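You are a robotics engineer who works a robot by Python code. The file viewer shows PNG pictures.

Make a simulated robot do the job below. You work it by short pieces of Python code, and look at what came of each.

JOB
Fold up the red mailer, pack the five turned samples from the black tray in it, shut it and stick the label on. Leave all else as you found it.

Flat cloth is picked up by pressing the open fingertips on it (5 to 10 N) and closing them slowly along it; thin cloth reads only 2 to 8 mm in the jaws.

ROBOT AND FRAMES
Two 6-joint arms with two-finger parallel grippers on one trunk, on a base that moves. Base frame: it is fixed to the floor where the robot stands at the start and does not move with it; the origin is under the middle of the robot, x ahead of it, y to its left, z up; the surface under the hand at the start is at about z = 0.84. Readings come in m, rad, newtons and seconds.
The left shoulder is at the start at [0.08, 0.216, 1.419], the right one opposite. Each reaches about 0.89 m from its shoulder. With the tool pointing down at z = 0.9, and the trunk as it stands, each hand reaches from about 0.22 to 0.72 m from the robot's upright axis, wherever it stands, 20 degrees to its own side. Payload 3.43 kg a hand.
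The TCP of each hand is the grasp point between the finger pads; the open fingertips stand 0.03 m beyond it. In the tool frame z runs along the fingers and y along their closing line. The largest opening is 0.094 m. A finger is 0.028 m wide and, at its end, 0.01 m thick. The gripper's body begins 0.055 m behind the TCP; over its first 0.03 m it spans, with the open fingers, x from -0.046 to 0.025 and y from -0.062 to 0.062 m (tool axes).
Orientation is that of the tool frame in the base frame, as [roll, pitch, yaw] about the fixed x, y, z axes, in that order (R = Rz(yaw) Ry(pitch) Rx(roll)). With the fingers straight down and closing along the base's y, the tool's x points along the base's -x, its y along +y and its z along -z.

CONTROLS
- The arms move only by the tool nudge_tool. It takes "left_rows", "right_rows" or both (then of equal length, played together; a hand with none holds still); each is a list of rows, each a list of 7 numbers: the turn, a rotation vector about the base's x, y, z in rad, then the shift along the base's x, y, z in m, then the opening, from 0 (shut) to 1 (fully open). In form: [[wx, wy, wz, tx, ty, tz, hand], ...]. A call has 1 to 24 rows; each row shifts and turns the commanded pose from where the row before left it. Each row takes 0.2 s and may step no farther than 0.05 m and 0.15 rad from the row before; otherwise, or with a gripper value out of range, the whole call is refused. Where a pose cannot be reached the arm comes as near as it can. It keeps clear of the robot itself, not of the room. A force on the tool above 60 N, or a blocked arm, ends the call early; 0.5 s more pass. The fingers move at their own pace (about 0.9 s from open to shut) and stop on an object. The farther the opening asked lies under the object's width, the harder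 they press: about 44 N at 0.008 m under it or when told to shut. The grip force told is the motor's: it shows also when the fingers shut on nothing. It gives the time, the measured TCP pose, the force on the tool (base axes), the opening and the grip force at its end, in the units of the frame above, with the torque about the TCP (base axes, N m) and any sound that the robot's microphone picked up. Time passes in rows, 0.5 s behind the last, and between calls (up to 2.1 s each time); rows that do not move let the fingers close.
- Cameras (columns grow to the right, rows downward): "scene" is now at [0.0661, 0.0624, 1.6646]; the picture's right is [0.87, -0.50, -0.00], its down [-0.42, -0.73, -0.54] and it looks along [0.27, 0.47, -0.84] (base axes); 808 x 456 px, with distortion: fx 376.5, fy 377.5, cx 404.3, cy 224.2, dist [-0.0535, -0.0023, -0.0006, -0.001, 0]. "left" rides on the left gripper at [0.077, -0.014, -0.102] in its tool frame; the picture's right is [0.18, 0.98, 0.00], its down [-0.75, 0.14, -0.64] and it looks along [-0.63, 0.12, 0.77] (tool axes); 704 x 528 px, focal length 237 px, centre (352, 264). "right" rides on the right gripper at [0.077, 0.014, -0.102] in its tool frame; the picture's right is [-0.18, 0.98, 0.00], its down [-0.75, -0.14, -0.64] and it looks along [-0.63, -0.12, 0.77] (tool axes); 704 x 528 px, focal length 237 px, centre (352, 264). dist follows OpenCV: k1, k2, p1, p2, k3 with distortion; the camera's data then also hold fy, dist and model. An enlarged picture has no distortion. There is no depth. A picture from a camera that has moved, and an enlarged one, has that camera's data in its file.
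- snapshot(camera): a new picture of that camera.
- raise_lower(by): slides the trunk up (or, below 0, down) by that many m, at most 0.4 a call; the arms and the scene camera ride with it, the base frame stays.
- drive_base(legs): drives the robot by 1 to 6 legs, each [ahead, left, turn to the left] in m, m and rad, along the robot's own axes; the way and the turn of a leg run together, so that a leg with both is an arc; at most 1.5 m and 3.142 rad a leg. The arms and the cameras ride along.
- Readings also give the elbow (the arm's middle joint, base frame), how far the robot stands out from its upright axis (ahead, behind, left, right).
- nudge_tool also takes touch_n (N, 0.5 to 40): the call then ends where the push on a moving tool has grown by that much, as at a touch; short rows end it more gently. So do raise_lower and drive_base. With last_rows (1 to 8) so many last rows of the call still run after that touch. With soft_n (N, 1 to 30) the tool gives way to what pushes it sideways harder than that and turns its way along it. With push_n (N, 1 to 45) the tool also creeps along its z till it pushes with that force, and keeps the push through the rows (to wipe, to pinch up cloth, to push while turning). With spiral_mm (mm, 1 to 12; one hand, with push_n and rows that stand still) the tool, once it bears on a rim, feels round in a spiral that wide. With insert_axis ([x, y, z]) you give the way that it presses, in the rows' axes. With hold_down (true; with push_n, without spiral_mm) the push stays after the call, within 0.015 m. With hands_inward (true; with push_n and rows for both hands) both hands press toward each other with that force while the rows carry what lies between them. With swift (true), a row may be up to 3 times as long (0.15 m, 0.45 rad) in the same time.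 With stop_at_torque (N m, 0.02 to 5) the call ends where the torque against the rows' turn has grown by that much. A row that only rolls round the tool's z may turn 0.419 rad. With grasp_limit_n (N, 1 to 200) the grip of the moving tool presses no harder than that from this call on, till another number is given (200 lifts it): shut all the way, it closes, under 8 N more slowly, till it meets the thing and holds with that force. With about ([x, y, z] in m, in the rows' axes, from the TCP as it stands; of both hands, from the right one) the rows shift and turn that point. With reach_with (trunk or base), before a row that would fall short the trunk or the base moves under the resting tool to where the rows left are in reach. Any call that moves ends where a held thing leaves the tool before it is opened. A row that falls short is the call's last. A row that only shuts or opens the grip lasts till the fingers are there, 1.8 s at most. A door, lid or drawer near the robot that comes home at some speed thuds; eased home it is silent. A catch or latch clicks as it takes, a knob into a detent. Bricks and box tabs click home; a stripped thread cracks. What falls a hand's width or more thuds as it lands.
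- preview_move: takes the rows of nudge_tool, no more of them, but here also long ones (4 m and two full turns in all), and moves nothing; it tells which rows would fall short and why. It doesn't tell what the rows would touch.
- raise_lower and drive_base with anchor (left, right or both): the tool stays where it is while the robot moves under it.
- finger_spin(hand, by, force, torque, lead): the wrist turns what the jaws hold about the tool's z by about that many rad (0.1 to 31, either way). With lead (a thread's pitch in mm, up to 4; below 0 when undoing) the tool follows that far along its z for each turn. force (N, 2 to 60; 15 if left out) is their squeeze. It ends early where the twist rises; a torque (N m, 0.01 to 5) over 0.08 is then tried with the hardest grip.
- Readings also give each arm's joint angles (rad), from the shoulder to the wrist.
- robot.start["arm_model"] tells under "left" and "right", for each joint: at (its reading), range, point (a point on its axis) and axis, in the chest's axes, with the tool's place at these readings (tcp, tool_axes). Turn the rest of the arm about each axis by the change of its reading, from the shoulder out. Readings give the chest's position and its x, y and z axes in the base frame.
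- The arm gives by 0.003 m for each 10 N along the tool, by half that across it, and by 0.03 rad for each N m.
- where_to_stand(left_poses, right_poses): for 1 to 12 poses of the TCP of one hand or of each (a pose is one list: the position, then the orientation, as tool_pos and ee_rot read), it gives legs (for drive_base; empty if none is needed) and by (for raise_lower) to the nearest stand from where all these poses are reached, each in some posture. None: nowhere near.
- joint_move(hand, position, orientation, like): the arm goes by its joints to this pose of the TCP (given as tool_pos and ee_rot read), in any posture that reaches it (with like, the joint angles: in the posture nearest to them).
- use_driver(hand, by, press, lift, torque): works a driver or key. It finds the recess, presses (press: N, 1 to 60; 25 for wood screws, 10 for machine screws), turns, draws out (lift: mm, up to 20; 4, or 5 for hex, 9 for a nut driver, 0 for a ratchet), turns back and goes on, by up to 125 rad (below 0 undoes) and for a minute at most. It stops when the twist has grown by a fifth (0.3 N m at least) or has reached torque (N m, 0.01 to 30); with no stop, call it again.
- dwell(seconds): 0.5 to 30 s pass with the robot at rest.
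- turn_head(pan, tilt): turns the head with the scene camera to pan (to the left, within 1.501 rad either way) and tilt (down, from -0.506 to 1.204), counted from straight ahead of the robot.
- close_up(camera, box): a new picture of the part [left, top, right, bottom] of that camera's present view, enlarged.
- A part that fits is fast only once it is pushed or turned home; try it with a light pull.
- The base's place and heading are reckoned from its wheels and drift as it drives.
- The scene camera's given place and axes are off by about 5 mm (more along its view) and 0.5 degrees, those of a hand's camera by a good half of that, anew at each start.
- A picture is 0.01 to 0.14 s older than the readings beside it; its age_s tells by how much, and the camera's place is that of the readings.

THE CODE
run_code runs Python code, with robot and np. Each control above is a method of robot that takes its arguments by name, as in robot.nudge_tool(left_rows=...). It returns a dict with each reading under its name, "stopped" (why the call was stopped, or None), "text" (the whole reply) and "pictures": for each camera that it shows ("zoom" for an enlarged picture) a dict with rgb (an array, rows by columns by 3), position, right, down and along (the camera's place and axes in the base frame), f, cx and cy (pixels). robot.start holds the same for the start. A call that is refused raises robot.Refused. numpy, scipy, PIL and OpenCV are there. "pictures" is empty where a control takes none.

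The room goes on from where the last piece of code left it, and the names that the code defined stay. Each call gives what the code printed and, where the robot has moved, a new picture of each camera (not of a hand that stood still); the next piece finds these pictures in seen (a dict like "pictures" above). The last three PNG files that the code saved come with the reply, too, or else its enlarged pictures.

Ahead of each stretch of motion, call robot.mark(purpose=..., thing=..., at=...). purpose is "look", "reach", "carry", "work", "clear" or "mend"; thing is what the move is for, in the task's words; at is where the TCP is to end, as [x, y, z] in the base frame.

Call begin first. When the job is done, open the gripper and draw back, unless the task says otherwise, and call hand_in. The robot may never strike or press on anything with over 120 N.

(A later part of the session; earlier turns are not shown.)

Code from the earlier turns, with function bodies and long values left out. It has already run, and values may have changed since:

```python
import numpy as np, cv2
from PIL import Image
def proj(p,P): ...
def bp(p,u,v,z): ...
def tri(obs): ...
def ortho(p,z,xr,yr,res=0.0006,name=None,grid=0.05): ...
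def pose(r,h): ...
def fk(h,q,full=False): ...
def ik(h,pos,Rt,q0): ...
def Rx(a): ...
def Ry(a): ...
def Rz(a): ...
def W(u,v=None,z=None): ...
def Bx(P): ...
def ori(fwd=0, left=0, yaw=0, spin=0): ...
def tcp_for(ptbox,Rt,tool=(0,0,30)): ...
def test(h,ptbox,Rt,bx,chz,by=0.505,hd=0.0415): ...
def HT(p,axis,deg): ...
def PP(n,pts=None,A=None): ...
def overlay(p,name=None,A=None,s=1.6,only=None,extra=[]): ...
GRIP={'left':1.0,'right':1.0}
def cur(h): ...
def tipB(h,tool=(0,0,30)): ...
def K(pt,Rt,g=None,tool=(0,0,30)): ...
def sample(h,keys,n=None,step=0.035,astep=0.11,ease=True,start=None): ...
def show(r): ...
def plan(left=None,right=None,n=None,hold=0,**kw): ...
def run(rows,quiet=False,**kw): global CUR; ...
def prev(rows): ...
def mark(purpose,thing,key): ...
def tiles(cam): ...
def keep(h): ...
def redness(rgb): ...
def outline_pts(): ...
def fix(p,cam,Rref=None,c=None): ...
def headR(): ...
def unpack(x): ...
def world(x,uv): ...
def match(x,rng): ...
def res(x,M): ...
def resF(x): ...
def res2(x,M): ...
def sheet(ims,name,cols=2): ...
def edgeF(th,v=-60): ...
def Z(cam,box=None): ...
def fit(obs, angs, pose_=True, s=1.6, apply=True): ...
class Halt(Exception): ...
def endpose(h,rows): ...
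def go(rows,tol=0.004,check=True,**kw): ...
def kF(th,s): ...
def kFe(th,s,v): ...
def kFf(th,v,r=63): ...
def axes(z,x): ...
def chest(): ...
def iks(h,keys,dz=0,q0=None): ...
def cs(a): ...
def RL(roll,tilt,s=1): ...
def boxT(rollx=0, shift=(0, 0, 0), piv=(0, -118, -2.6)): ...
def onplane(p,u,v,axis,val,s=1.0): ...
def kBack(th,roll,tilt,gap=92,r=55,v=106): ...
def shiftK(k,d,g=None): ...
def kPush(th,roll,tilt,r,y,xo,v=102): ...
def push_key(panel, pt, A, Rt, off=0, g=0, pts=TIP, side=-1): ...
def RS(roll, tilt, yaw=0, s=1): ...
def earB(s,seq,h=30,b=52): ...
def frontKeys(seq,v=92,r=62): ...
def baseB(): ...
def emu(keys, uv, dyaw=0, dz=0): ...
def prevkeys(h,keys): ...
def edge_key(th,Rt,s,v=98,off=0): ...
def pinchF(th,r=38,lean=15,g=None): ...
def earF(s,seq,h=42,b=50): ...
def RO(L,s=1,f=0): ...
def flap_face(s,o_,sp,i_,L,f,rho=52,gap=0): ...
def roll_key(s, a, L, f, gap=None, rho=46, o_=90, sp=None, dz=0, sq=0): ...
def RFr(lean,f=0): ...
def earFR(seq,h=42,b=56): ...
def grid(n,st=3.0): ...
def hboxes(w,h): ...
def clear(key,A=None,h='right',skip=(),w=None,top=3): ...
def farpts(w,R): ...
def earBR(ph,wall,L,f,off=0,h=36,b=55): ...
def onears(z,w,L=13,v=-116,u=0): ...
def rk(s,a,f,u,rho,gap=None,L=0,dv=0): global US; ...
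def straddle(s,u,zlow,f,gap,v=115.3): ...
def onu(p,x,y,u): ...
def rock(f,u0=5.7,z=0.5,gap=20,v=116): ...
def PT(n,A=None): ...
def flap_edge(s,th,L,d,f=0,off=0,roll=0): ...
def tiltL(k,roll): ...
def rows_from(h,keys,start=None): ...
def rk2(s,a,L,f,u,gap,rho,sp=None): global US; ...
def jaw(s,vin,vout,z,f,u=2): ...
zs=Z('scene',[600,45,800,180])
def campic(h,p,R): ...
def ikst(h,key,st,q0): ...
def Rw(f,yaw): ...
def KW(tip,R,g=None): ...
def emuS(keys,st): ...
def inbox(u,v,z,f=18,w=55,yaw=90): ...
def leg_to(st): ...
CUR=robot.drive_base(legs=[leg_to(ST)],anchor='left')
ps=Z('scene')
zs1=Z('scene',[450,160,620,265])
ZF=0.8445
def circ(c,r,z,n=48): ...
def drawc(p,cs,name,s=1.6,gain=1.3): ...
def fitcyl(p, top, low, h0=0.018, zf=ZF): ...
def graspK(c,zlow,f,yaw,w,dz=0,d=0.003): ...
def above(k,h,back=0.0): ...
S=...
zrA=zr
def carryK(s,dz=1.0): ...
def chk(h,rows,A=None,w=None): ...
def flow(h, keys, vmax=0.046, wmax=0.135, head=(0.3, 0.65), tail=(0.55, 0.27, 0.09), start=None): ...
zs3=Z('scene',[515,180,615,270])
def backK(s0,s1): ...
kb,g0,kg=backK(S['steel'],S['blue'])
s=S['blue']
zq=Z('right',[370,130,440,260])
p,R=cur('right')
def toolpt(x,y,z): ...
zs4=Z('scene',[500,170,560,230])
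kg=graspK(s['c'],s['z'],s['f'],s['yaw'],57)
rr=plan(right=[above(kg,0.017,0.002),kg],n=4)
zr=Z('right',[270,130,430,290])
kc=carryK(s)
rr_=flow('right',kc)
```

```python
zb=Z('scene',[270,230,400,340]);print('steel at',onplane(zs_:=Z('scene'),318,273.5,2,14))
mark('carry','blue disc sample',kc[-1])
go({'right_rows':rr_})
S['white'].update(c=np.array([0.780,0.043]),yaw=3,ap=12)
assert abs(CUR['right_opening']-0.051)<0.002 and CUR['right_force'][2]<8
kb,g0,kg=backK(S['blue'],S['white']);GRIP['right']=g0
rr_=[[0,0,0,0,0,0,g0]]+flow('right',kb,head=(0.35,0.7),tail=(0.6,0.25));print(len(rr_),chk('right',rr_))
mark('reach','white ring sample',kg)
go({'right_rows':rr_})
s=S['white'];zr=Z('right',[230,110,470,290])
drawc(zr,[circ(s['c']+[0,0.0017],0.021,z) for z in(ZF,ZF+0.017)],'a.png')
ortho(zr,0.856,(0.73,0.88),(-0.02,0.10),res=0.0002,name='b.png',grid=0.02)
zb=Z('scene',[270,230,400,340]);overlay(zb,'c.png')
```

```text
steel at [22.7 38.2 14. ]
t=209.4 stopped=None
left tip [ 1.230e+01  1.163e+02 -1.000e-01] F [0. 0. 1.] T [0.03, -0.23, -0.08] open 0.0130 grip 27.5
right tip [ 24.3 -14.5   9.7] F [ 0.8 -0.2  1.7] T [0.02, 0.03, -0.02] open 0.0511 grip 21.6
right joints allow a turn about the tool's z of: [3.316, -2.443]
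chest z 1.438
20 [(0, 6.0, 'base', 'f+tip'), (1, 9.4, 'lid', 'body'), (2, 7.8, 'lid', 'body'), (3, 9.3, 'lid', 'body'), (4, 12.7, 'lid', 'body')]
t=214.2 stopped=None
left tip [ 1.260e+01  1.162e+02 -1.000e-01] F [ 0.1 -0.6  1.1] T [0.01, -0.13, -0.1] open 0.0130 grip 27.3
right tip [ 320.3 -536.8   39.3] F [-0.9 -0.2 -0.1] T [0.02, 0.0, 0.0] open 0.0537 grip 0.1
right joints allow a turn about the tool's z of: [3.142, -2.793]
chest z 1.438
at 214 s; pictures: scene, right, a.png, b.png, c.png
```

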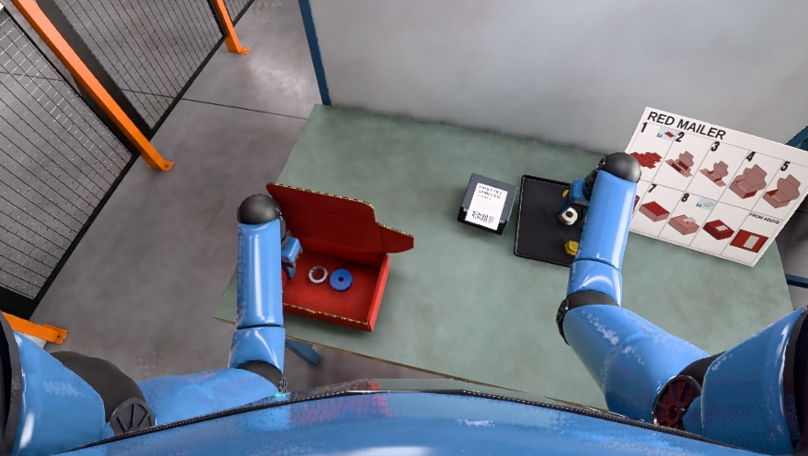

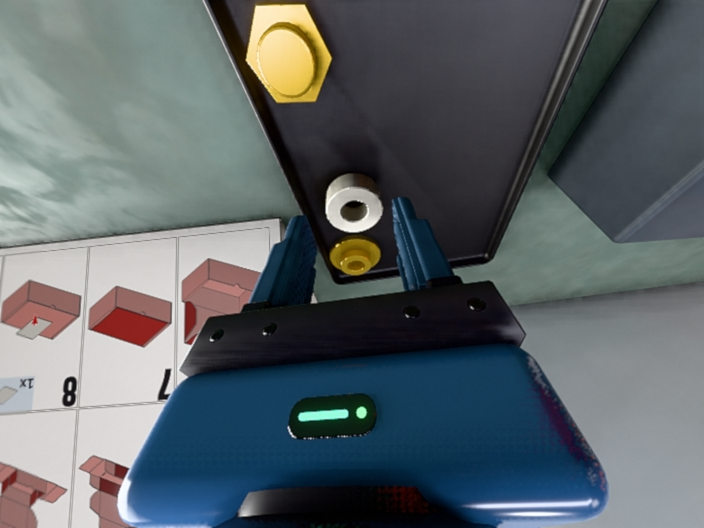

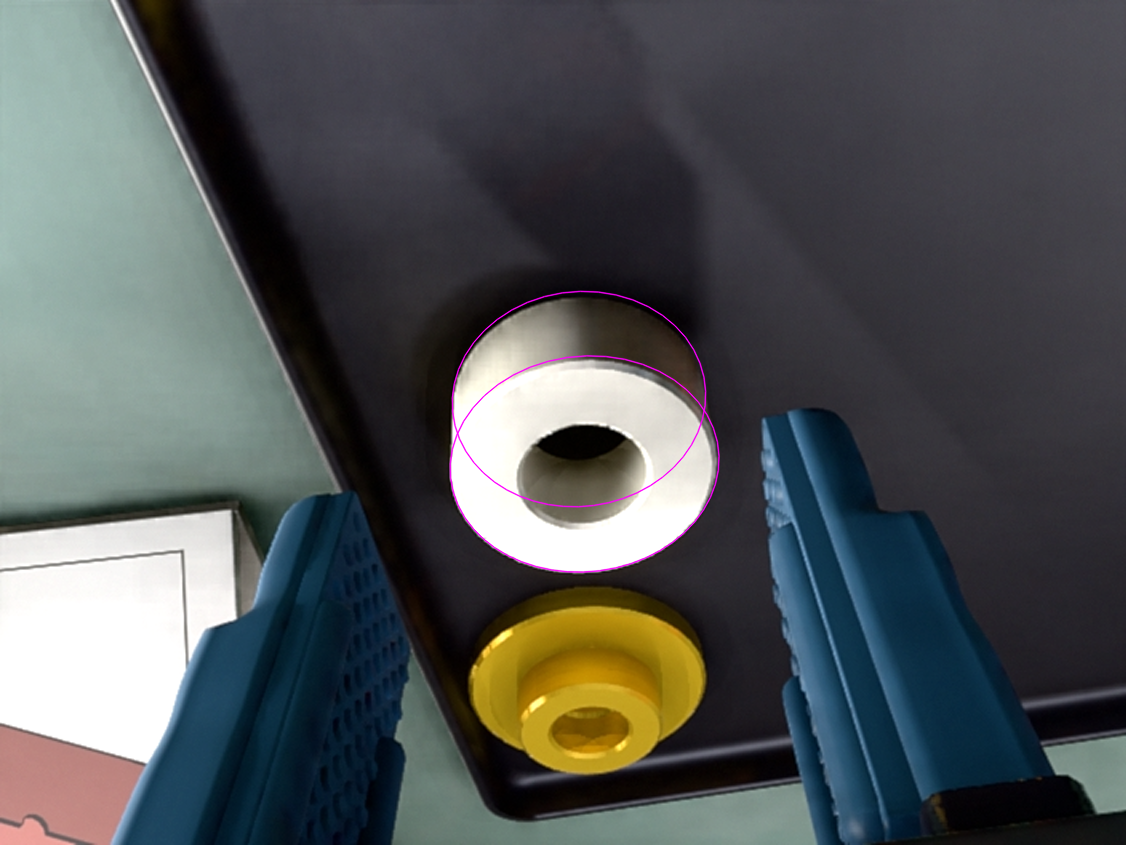

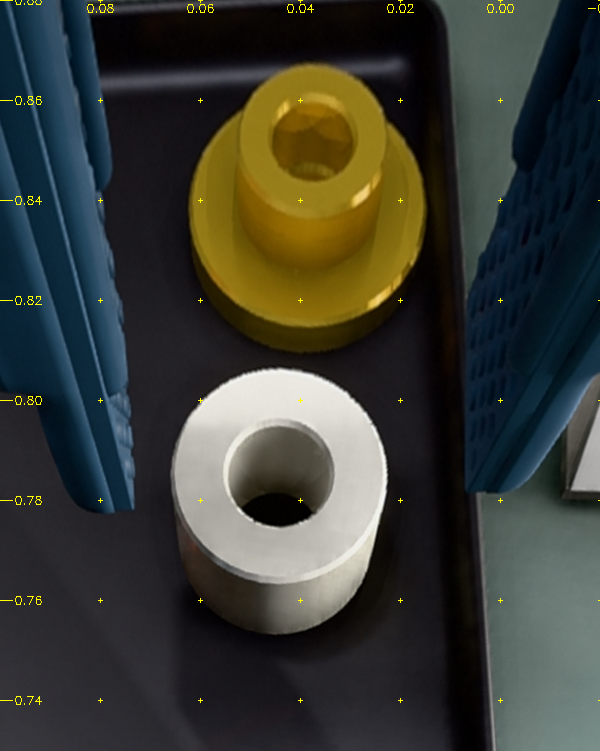

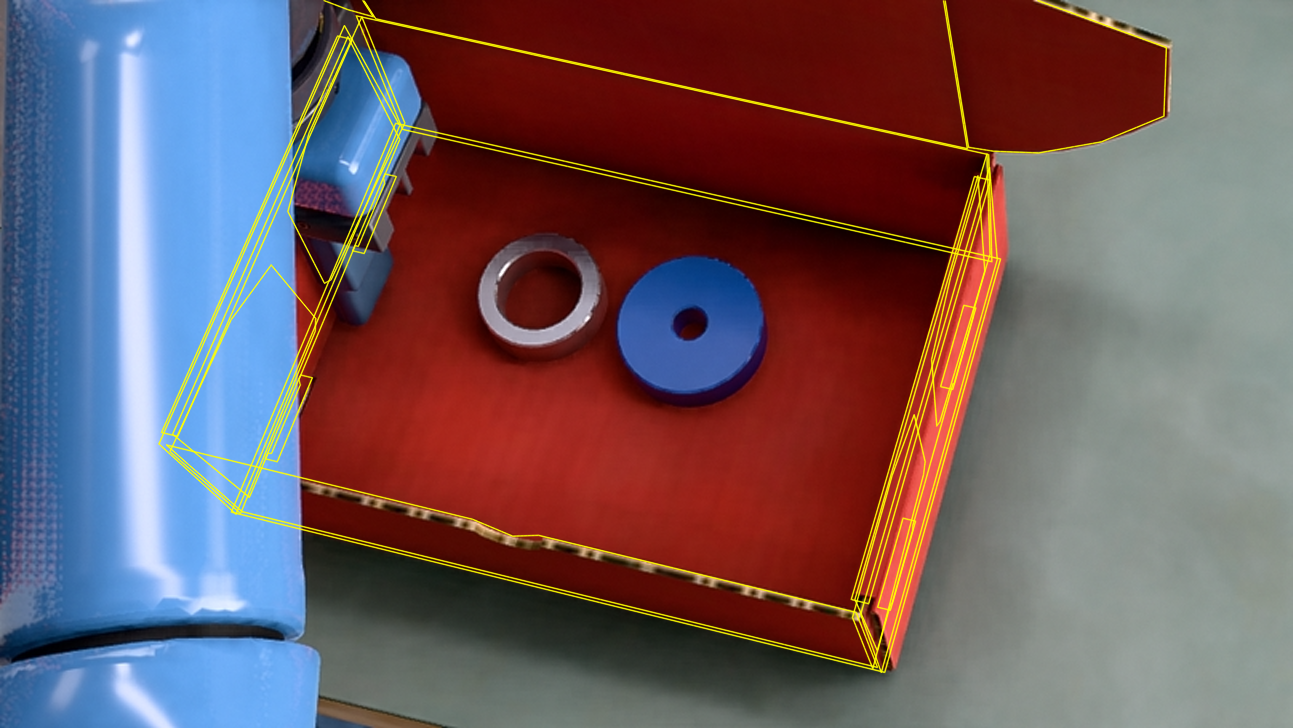

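```python
zh=Z('right',[215,0,365,115]);ortho(zh,0.856,(0.65,0.73),(-0.015,0.065),res=0.00013,name='b.png',grid=0.01)
X1=tri([(zs,191,49),(ps,1033/1.6,171/1.6)]);X2=tri([(zs,76,399),(ps,947/1.6,352/1.6)]);print('sheet TL',X1,'BL',X2)
print('hex top',tri([(Z('right'),286,61),(zrA,137/1.6,446/1.6)]),'flange top',tri([(zr,590/1.6,730/1.6),(zs1,566,150)]))
s['c']=np.array([0.781,0.0432]);kg=graspK(s['c'],s['z'],s['f'],s['yaw'],49.5)
rr=plan(right=[above(kg,0.017,0.002),kg],n=4)
for r_ in rr['right_rows']: r_[6]=49.5/93.9
go(rr,touch_n=5)
r=run({'right_rows':[[0,0,0,0,0,0,28/93.9]]},grasp_limit_n=25)
zr=Z('right',[270,130,430,290]);Image.fromarray(zr['rgb']).save('a.png')
kc=carryK(s);rr_=flow('right',kc);prev({'right_rows':rr_});print(chk('right',rr_,w=42),chk('right',rr_,w=51)[-3:])
```

```text
sheet TL (array([ 0.9320834 , -0.02267091,  1.11154059]), [6.467513965767866e-05, 6.467513965756682e-05]) BL (array([ 0.78741538, -0.02148926,  0.84977085]), [0.0016833749095080193, 0.001683374909508446])
hex top (array([0.69095632, 0.02460307, 0.8629668 ]), [1.6596619123040273e-06, 1.659661912258058e-06]) flange top (array([0.84608827, 0.03730993, 0.86127805]), [0.0009795489178224589, 0.000979548917822301])
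t=216.1 stopped=None
left tip [ 1.240e+01  1.163e+02 -1.000e-01] F [ 0.6 -0.6  1.1] T [0.11, -0.14, -0.08] open 0.0130 grip 27.8
right tip [ 328.2 -535.1    6.2] F [-0.1  1.1  0.1] T [-0.01, -0.01, 0.0] open 0.0496 grip 0.1
right joints allow a turn about the tool's z of: [3.142, -2.793]
chest z 1.438
t=217.6 stopped=None
left tip [ 1.240e+01  1.164e+02 -1.000e-01] F [ 0.  -1.2 -1.1] T [-0.05, 0.11, 0.0] open 0.0130 grip 27.6
right tip [ 329.7 -534.7    6. ] F [-0.5 -0.1  0.4] T [-0.01, 0.0, -0.01] open 0.0409 grip 26.1
right joints allow a turn about the tool's z of: [3.142, -2.793]
chest z 1.438
20 rows: every row is in reach
[(14, 13.4, 'dR', 'body'), (15, 8.8, 'lid', 'body'), (16, 6.9, 'lid', 'body'), (17, 7.8, 'tuck', 'wrist'), (18, 8.3, 'tuck', 'wrist'), (19, 5.0, 'base', 'f+tip')] [(17, 7.8, 'tuck', 'wrist'), (18, 8.3, 'tuck', 'wrist'), (19, 5.0, 'base', 'f+tip')]
at 218 s; pictures: scene, right, b.png, a.png
```

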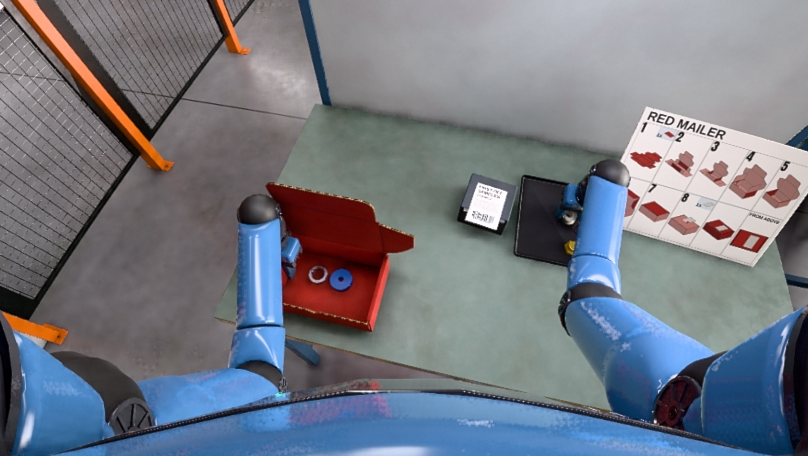

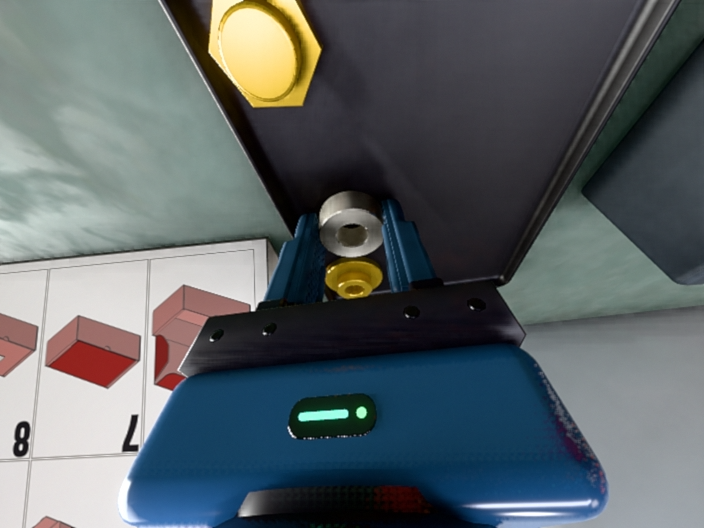

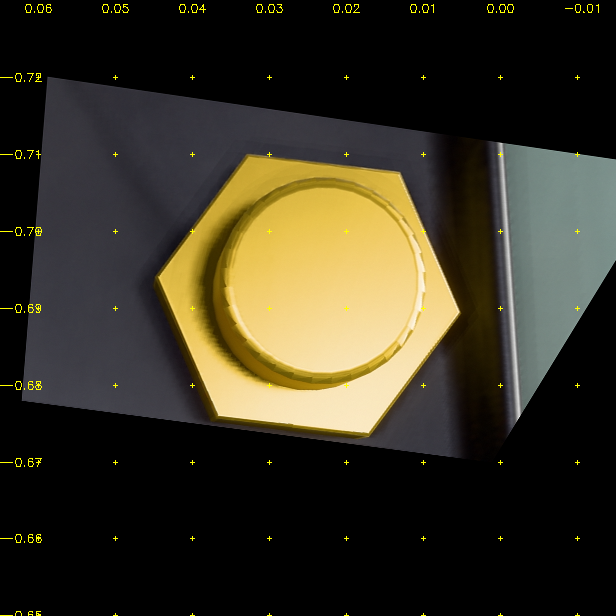

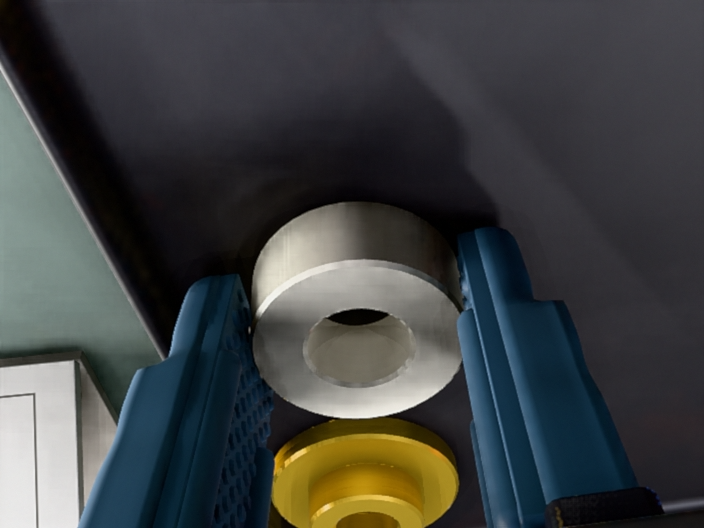

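```python
pc=Z('right')
print('hex corner top',tri([(pc,321,49.5),(zrA,279/1.6,381/1.6)]),tri([(pc,303,105),(zrA,256/1.6,478/1.6)]),'boss',tri([(pc,256,49),(zrA,137/1.6,446/1.6)]))
mark('carry','white ring sample',kc[-1])
go({'right_rows':rr_})
assert abs(CUR['right_opening']-0.041)<0.002 and CUR['right_force'][2]<8
S['hex']=dict(c=np.array([0.691,0.0235]),D=35,f=5,yaw=84,z=0.8468,to=(-28,-48),ap=14)
s=S['hex'];kg=graspK(s['c'],s['z'],s['f'],s['yaw'],49,d=0.0)
g0=50/93.9;GRIP['right']=g0;kc=carryK(S['white'])
kb=[(kc[5][0],kc[5][1],g0),(kc[4][0],kc[4][1],g0),K((10,-190,112),ori(18,0,70),g0),KW((0.565,0.20,0.95),Rw(14,72),g0),KW((0.665,0.05,0.92),Rw(8,82),49/93.9),above(kg,0.032,0.002)]
rr_=[[0,0,0,0,0,0,g0]]+flow('right',kb,head=(0.35,0.7),tail=(0.6,0.25));print(len(rr_),chk('right',rr_));iks('right',kb)
mark('reach','brass hex plug sample',kg)
go({'right_rows':rr_})
zr=Z('right',[230,110,470,290])
drawc(zr,[circ(s['c'],0.0125,z) for z in(0.852,0.864)],'a.png')
zb=Z('scene',[270,230,400,340]);overlay(zb,'c.png')
```

```text
hex corner top (array([0.69643922, 0.0426821 , 0.84742398]), [0.0005977892506969185, 0.0005977892506967512]) (array([0.71239241, 0.03113503, 0.84972509]), [0.0005372360827373806, 0.0005372360827373977]) boss (array([0.69121774, 0.02326819, 0.86220979]), [0.0008860517552976699, 0.0008860517552975391])
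t=221.9 stopped=None
left tip [ 1.230e+01  1.165e+02 -1.000e-01] F [-0.5  0.3  0.4] T [-0.07, -0.05, -0.06] open 0.0130 grip 27.8
right tip [ 22.4 -66.4   7.4] F [ 0.   0.6 -0.4] T [-0.01, 0.0, 0.04] open 0.0409 grip 26.1
right joints allow a turn about the tool's z of: [3.491, -2.443]
chest z 1.438
18 [(0, 4.4, 'base', 'f-tip'), (1, 8.0, 'tuck', 'wrist'), (2, 6.8, 'lid', 'body'), (3, 9.1, 'lid', 'body')]
   right [ 23. -75.  87.] [-0.72  0.14  0.    1.7   0.1  -1.65 -0.46] 0.0
   right [ 18. -90. 131.] [-0.71  0.1   0.    1.88  0.09 -1.75 -0.35] 0.0
   right [   7. -199.  141.] [-0.51 -0.18  0.    2.2   0.14 -1.74 -0.43] 0.0
   right [ 118. -372.  135.] [ 0.15 -0.06  0.    2.08  0.23 -1.9  -1.01] 0.0
   right [ 210. -525.  106.] [ 0.48  0.23  0.    1.64  0.15 -1.87 -1.57] 0.0
   right [ 234. -554.   66.] [ 0.51  0.31  0.    1.41  0.09 -1.73 -1.66] 0.0
t=226.2 stopped=None
left tip [ 1.240e+01  1.164e+02 -1.000e-01] F [ 0.4 -0.5  2.3] T [-0.05, -0.06, -0.12] open 0.0130 grip 27.4
right tip [ 235.2 -551.5   36.7] F [0.1 0.8 0. ] T [0.03, 0.01, 0.04] open 0.0501 grip 0.1
right joints allow a turn about the tool's z of: [4.538, -1.222]
chest z 1.438
at 226 s; pictures: scene, right, a.png, c.png
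```

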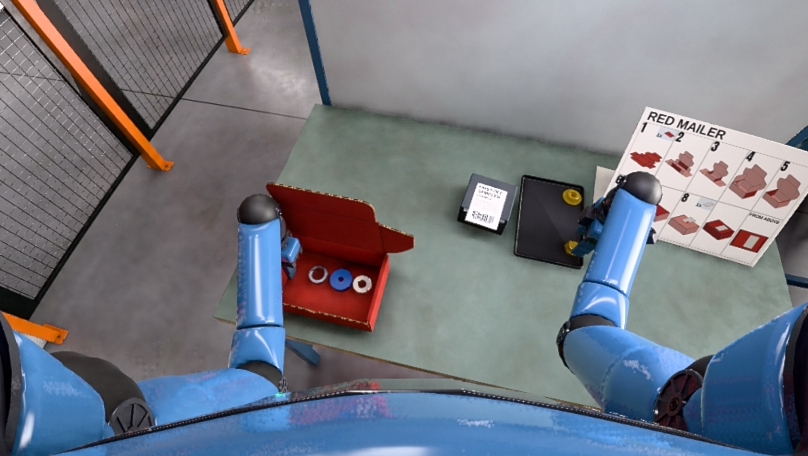

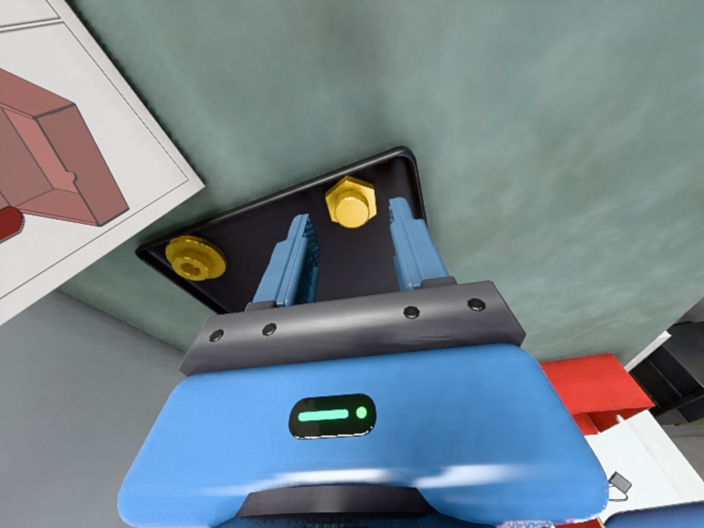

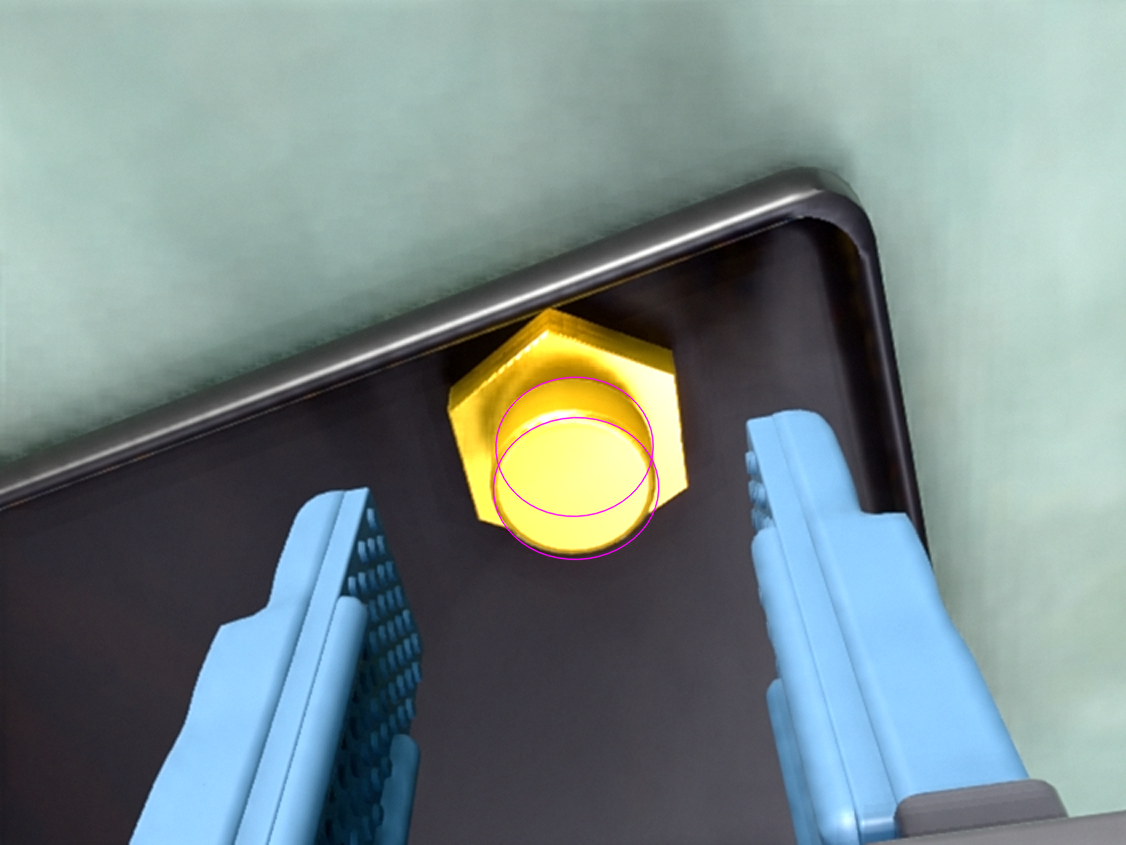

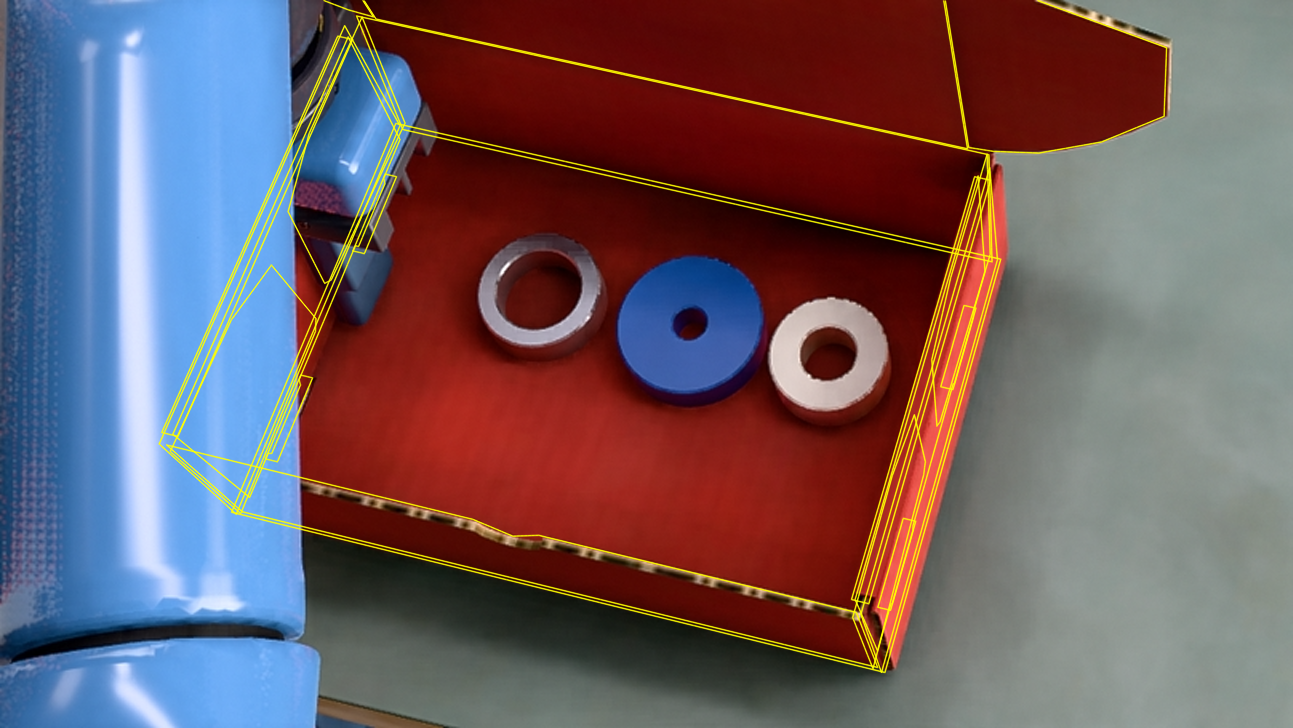

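```python
zfl=Z('right',[150,220,250,295]);Image.fromarray(zfl['rgb']).save('b.png')
s.update(c=np.array([0.6915,0.0228]),D=24,z=0.8528)
kg=graspK(s['c'],s['z'],s['f'],s['yaw'],42,d=0.0)
rr=plan(right=[kg],n=3)
for r_ in rr['right_rows']: r_[6]=42/93.9
go(rr)
r=run({'right_rows':[[0,0,0,0,0,0,12/93.9]]},grasp_limit_n=28)
zr=Z('right',[270,130,430,290]);Image.fromarray(zr['rgb']).save('a.png')
kd=K((-29,-46,(s['z']-0.844)*1000+1+14*np.sin(np.radians(5))),ori(5,0,82),None)
kc=[above((kg[0],kg[1],None),0.035,0),KW((0.645,0.075,0.935),Rw(10,80)),KW((0.54,0.22,0.958),Rw(15,74)),K((-10,-190,118),ori(17,0,74)),K((-25,-75,108),ori(13,0,80)),K((-29,-49,60),ori(8,0,82)),kd]
rr_=flow('right',kc);prev({'right_rows':rr_});print(chk('right',rr_,w=24),clear(kd,w=36,top=4))
```

```text
t=227.3 stopped=None
left tip [ 1.240e+01  1.163e+02 -1.000e-01] F [-0.6 -0.9  0.9] T [0.06, -0.11, 0.02] open 0.0130 grip 27.3
right tip [ 235.3 -551.2    9.6] F [ 0.9 -0.3  0. ] T [-0.01, 0.01, 0.03] open 0.0416 grip 0.1
right joints allow a turn about the tool's z of: [4.538, -1.222]
chest z 1.438
t=228.6 stopped=None
left tip [ 1.230e+01  1.164e+02 -1.000e-01] F [2.  0.3 2.7] T [-0.02, 0.37, -0.02] open 0.0130 grip 27.4
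right tip [ 235.5 -551.2    9.3] F [-0.3  0.   0.5] T [0.07, -0.02, 0.03] open 0.0252 grip 24.3
right joints allow a turn about the tool's z of: [4.538, -1.222]
chest z 1.438
19 rows: every row is in reach
[(17, 13.8, 'base', 'f+tip'), (18, 9.8, 'base', 'f+tip')] [(9.8, 'base', 'f-tip'), (12.4, 'table', 'f+tip'), (14.1, 'front', 'f+'), (31.2, 'iR', 'body')]
at 229 s; pictures: scene, right, b.png, a.png
```

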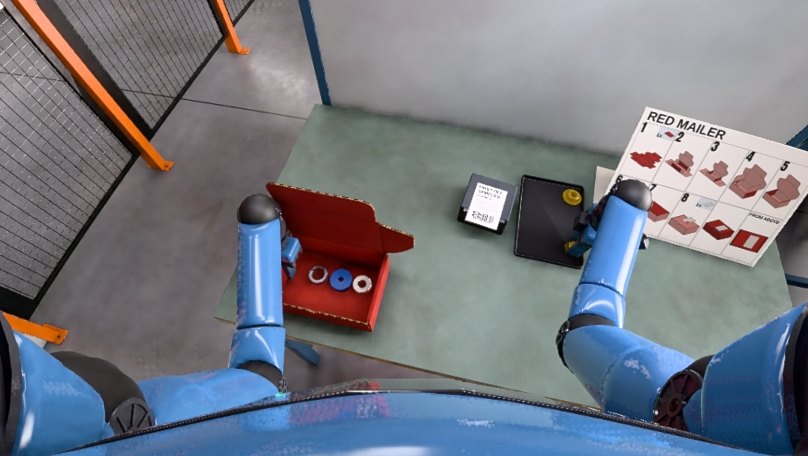

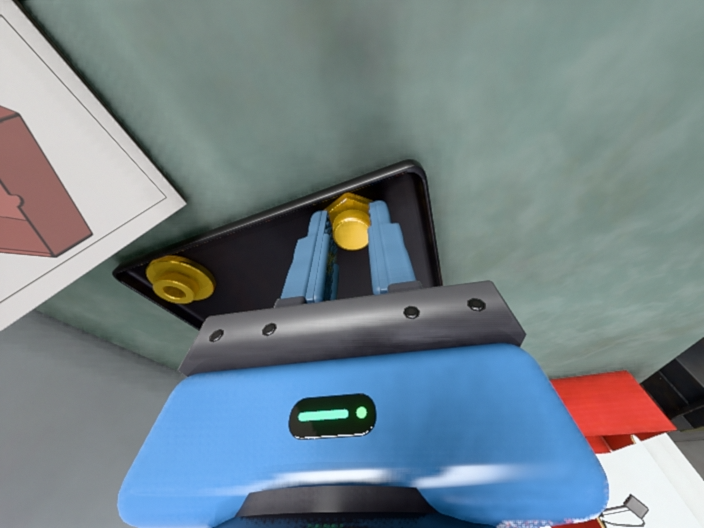

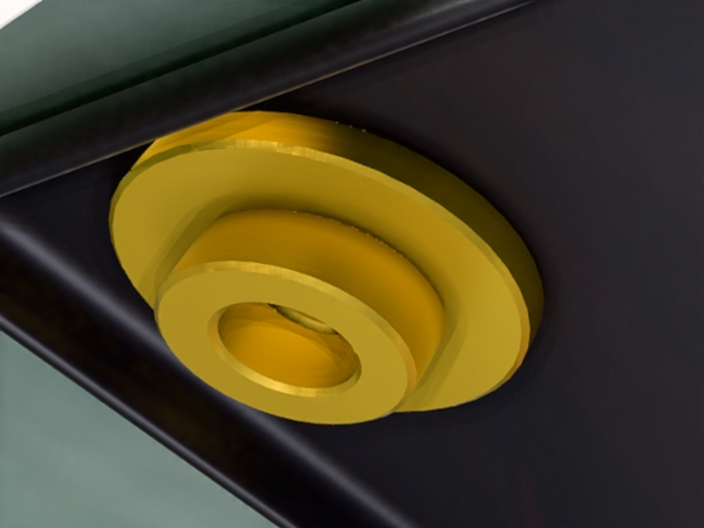

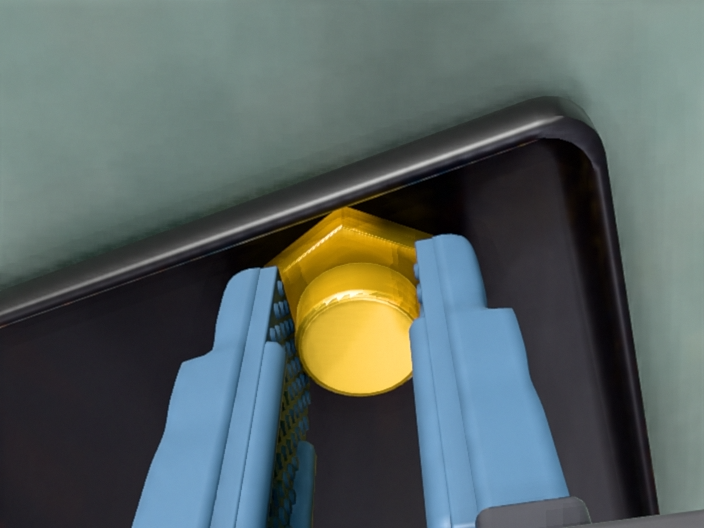

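```python
mark('carry','brass hex plug sample',kc[-1])
go({'right_rows':rr_})
assert abs(CUR['right_opening']-0.025)<0.002 and CUR['right_force'][2]<8
S['flange']=dict(c=np.array([0.845,0.036]),D=29,f=15,yaw=3.5,z=0.852,to=(-30,8),ap=9)
s=S['flange'];kg=graspK(s['c'],s['z'],s['f'],s['yaw'],38,d=0.005)
g0=35/93.9;GRIP['right']=g0
kb=[(kc[5][0],kc[5][1],g0),K((-22,-75,106),ori(13,0,76),g0),K((0,-190,112),ori(18,0,56),g0),KW((0.59,0.205,0.96),Rw(19,28),38/93.9),KW((0.775,0.052,0.935),Rw(17,8),38/93.9),above(kg,0.028,0.007)]
rr_=[[0,0,0,0,0,0,g0]]+flow('right',kb,head=(0.35,0.7),tail=(0.6,0.25));print(len(rr_),chk('right',rr_));iks('right',kb+[kg])
mark('reach','brass flange sample',kg)
go({'right_rows':rr_})
zr=Z('right',[260,130,440,270])
drawc(zr,[circ(s['c']+[0,0.0017],0.0145,z) for z in(0.85,0.86)]+[circ(s['c']+[0,0.0017],0.024,z) for z in(0.8445,0.85)],'a.png')
ortho(zr,0.856,(0.80,0.89),(-0.01,0.08),res=0.00014,name='b.png',grid=0.01)
zb=Z('scene',[270,230,400,340]);overlay(zb,'c.png')
```

```text
t=232.7 stopped=None
left tip [ 1.240e+01  1.165e+02 -1.000e-01] F [-0.  -0.7  0.4] T [0.01, -0.11, -0.02] open 0.0130 grip 27.7
right tip [-29.1 -43.9  11. ] F [-0.2  0.  -1.7] T [-0.03, 0.03, 0.01] open 0.0252 grip 23.8
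right joints allow a turn about the tool's z of: [3.316, -2.618]
chest z 1.438
21 [(0, 9.7, 'base', 'f+tip')]
   right [-30. -53.  90.] [-0.87  0.15  0.    1.69  0.05 -1.71 -0.32] 0.0
   right [-24. -82. 135.] [-0.82  0.07  0.    1.93  0.06 -1.78 -0.25] 0.0
   right [  -5. -198.  141.] [-0.6  -0.21  0.    2.23  0.04 -1.7  -0.13] 0.0
   right [ 137. -366.  144.] [ 0.06 -0.11  0.    2.14  0.08 -1.71 -0.22] 0.0
   right [ 312. -527.  120.] [ 0.42  0.35  0.    1.48  0.07 -1.55 -0.24] 0.0
   right [ 380. -547.   69.] [ 0.42  0.61  0.    0.92  0.05 -1.27 -0.19] 0.0
   right [ 387. -547.   41.] [ 0.42  0.67  0.    0.72  0.05 -1.13 -0.19] 0.0
t=238.4 stopped=None
left tip [ 1.250e+01  1.165e+02 -1.000e-01] F [ 0.  -1.1  0.9] T [0.08, -0.29, -0.18] open 0.0130 grip 26.9
right tip [ 388.3 -547.3   40.6] F [-0.2 -0.4 -0.7] T [0.01, -0.02, 0.0] open 0.0382 grip 0.0
right joints allow a turn about the tool's z of: [3.142, -2.793]
chest z 1.438
at 238 s; pictures: scene, right, a.png, b.png, c.png
```

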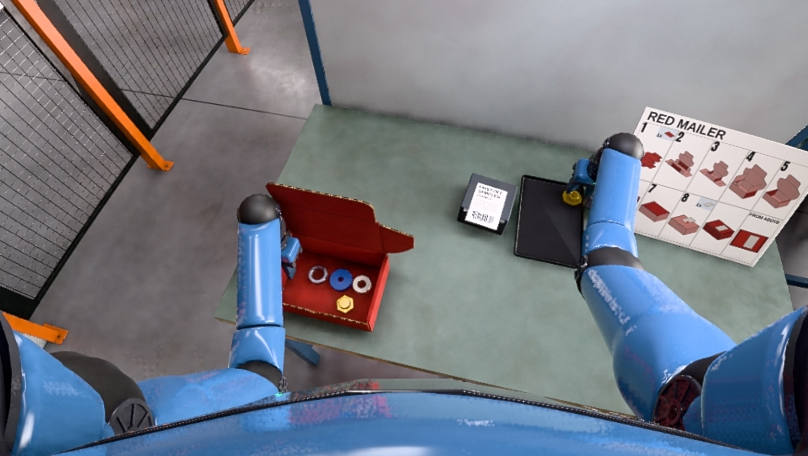

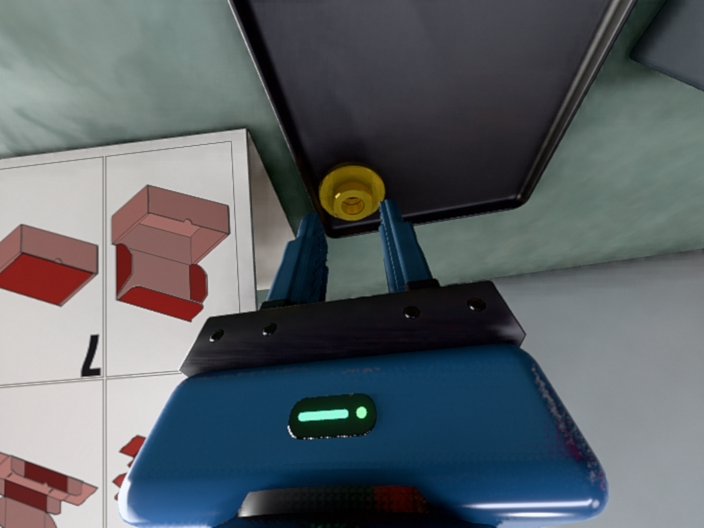

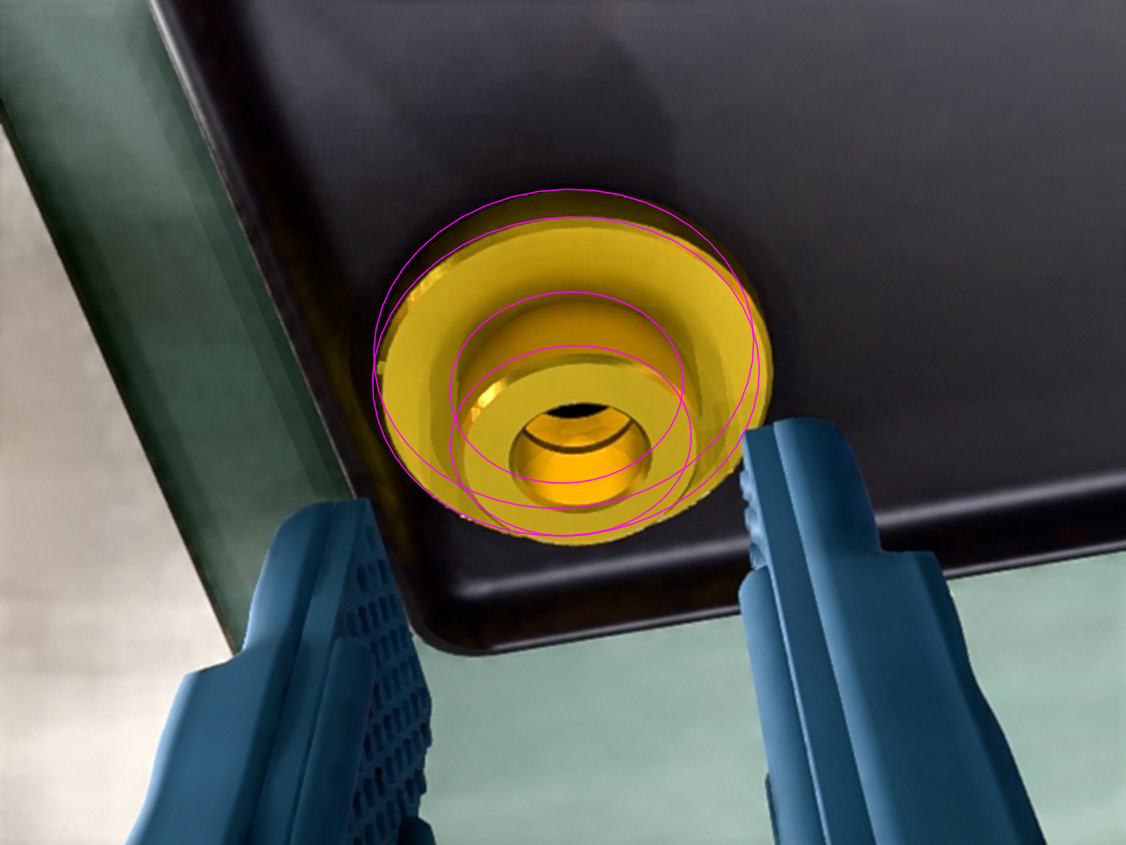

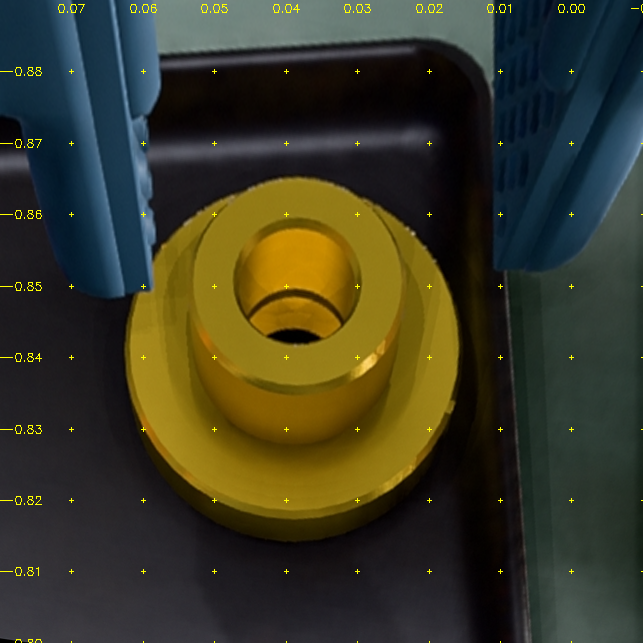

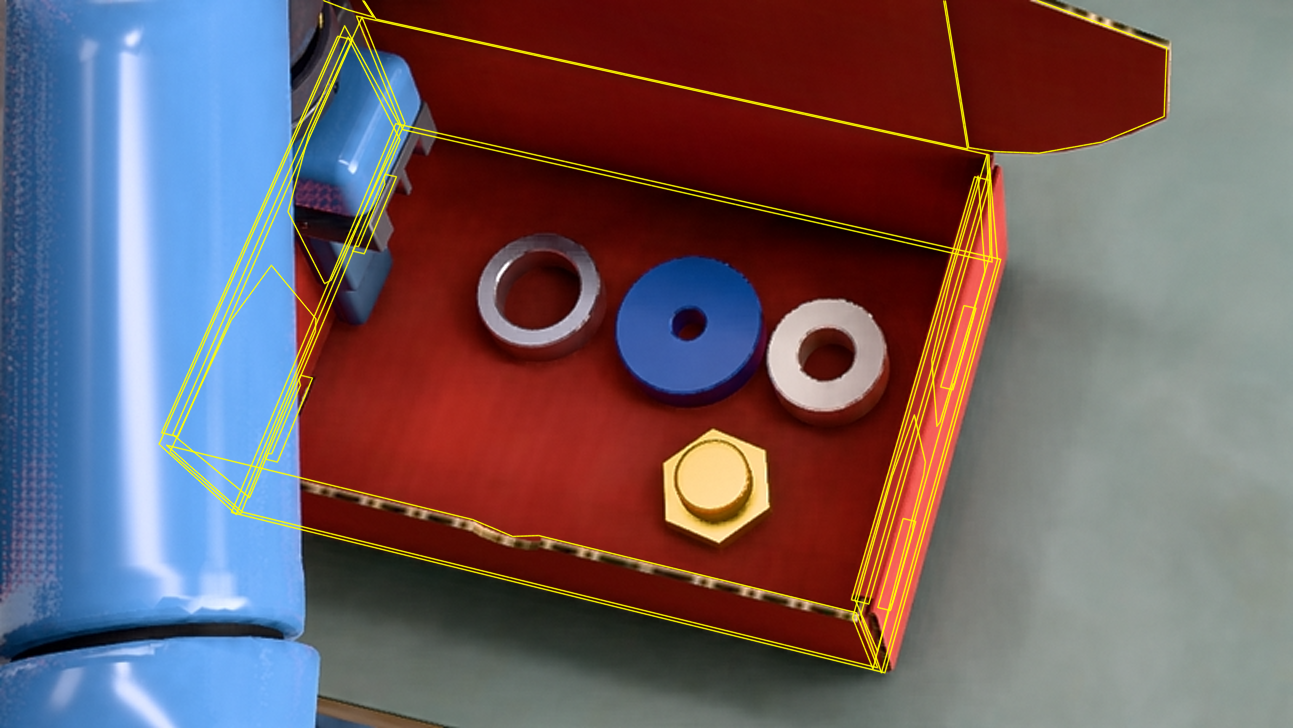

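```python
s.update(c=np.array([0.8455,0.0376]),z=0.8518)
kg=graspK(s['c'],s['z'],s['f'],s['yaw'],35,d=0.005)
rr=plan(right=[above(kg,0.015,0.002),kg],n=4)
for r_ in rr['right_rows']: r_[6]=35/93.9
go(rr,touch_n=5)
r=run({'right_rows':[[0,0,0,0,0,0,16/93.9]]},grasp_limit_n=30)
zr=Z('right',[280,150,420,280]);Image.fromarray(zr['rgb']).save('a.png')
kc=carryK(s);kc[-1]=shiftK(kc[-1],(0,2,-0.5));rr_=flow('right',kc);prev({'right_rows':rr_});print(chk('right',rr_,w=29),clear(kc[-1],w=38,top=4))
```

```text
t=240.0 stopped=None
left tip [ 12.2 118.    0.8] F [ 0.3 -0.   0.3] T [-0.04, 0.41, -0.02] open 0.0130 grip 26.8
right tip [ 394.8 -545.    11.4] F [ 0.3 -0.4  1.1] T [-0.01, -0.01, -0.02] open 0.0352 grip 0.0
right joints allow a turn about the tool's z of: [3.142, -2.793]
chest z 1.438
t=241.1 stopped=None
left tip [ 12.1 117.9   0.8] F [-0.4  0.6 -1.1] T [-0.09, -0.08, -0.1] open 0.0130 grip 27.4
right tip [ 395.2 -545.5   11.2] F [-0.7 -0.3  1.2] T [-0.01, 0.01, -0.02] open 0.0295 grip 25.6
right joints allow a turn about the tool's z of: [3.142, -2.793]
chest z 1.438
22 rows: every row is in reach
[(20, 12.4, 'base', 'f+tip'), (21, 8.3, 'base', 'f+tip')] [(8.3, 'base', 'f-tip'), (10.1, 'front', 'palm'), (10.9, 'table', 'f+tip'), (18.4, 'iR', 'cam')]
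at 241 s; pictures: scene, right, a.png
```

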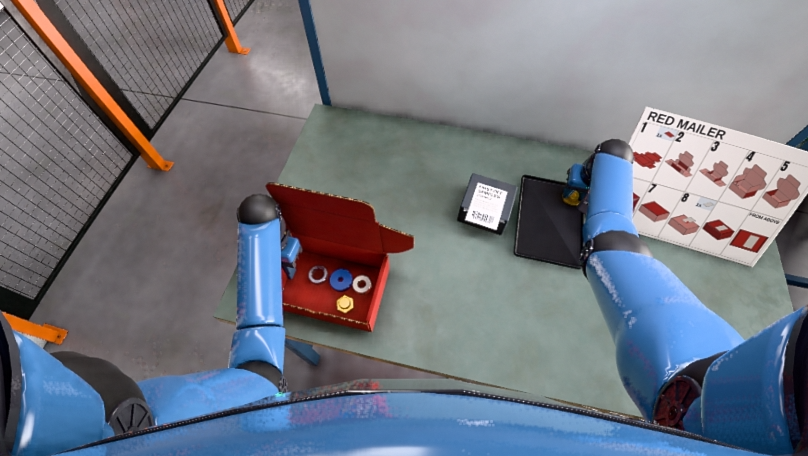

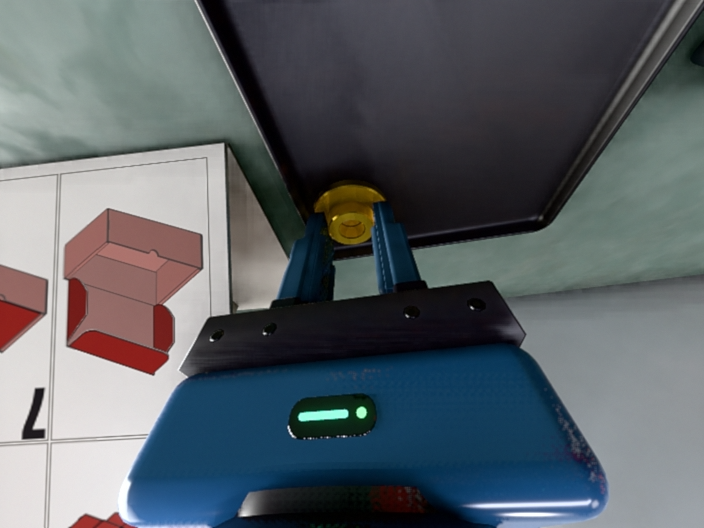

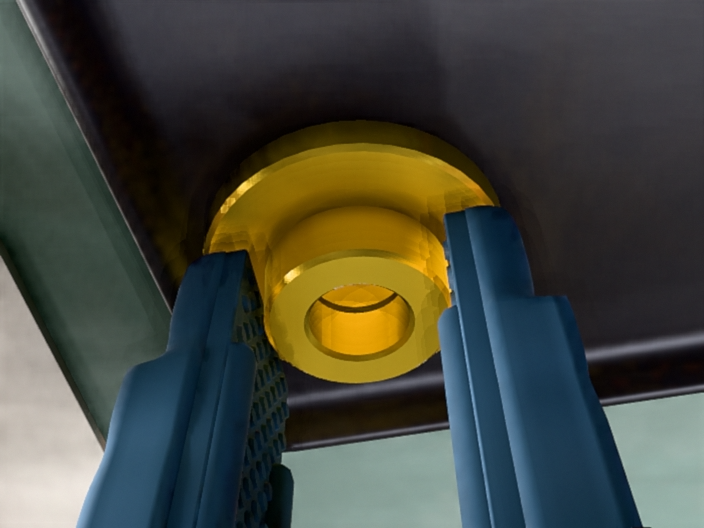

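```python
mark('carry','brass flange sample',kc[-1])
go({'right_rows':rr_})
zr=Z('right',[200,60,500,300]);Image.fromarray(np.clip(zr['rgb']*1.3,0,255).astype(np.uint8)).save('a.png')
zs5=Z('scene',[590,100,808,270]);Image.fromarray(zs5['rgb']).save('b.png')
zs6=Z('scene',[665,205,775,262]);Image.fromarray(zs6['rgb']).save('c.png')
```

```text
t=246.1 stopped=None
left tip [ 12.2 118.1   0.8] F [0.8 0.9 0.4] T [-0.06, -0.21, -0.19] open 0.0130 grip 27.5
right tip [-31.2  13.   11.4] F [-0.1 -0.4 -0.5] T [0.0, -0.03, -0.04] open 0.0295 grip 25.4
right joints allow a turn about the tool's z of: [3.142, -2.618]
chest z 1.438
at 246 s; pictures: scene, right, a.png, b.png, c.png
```

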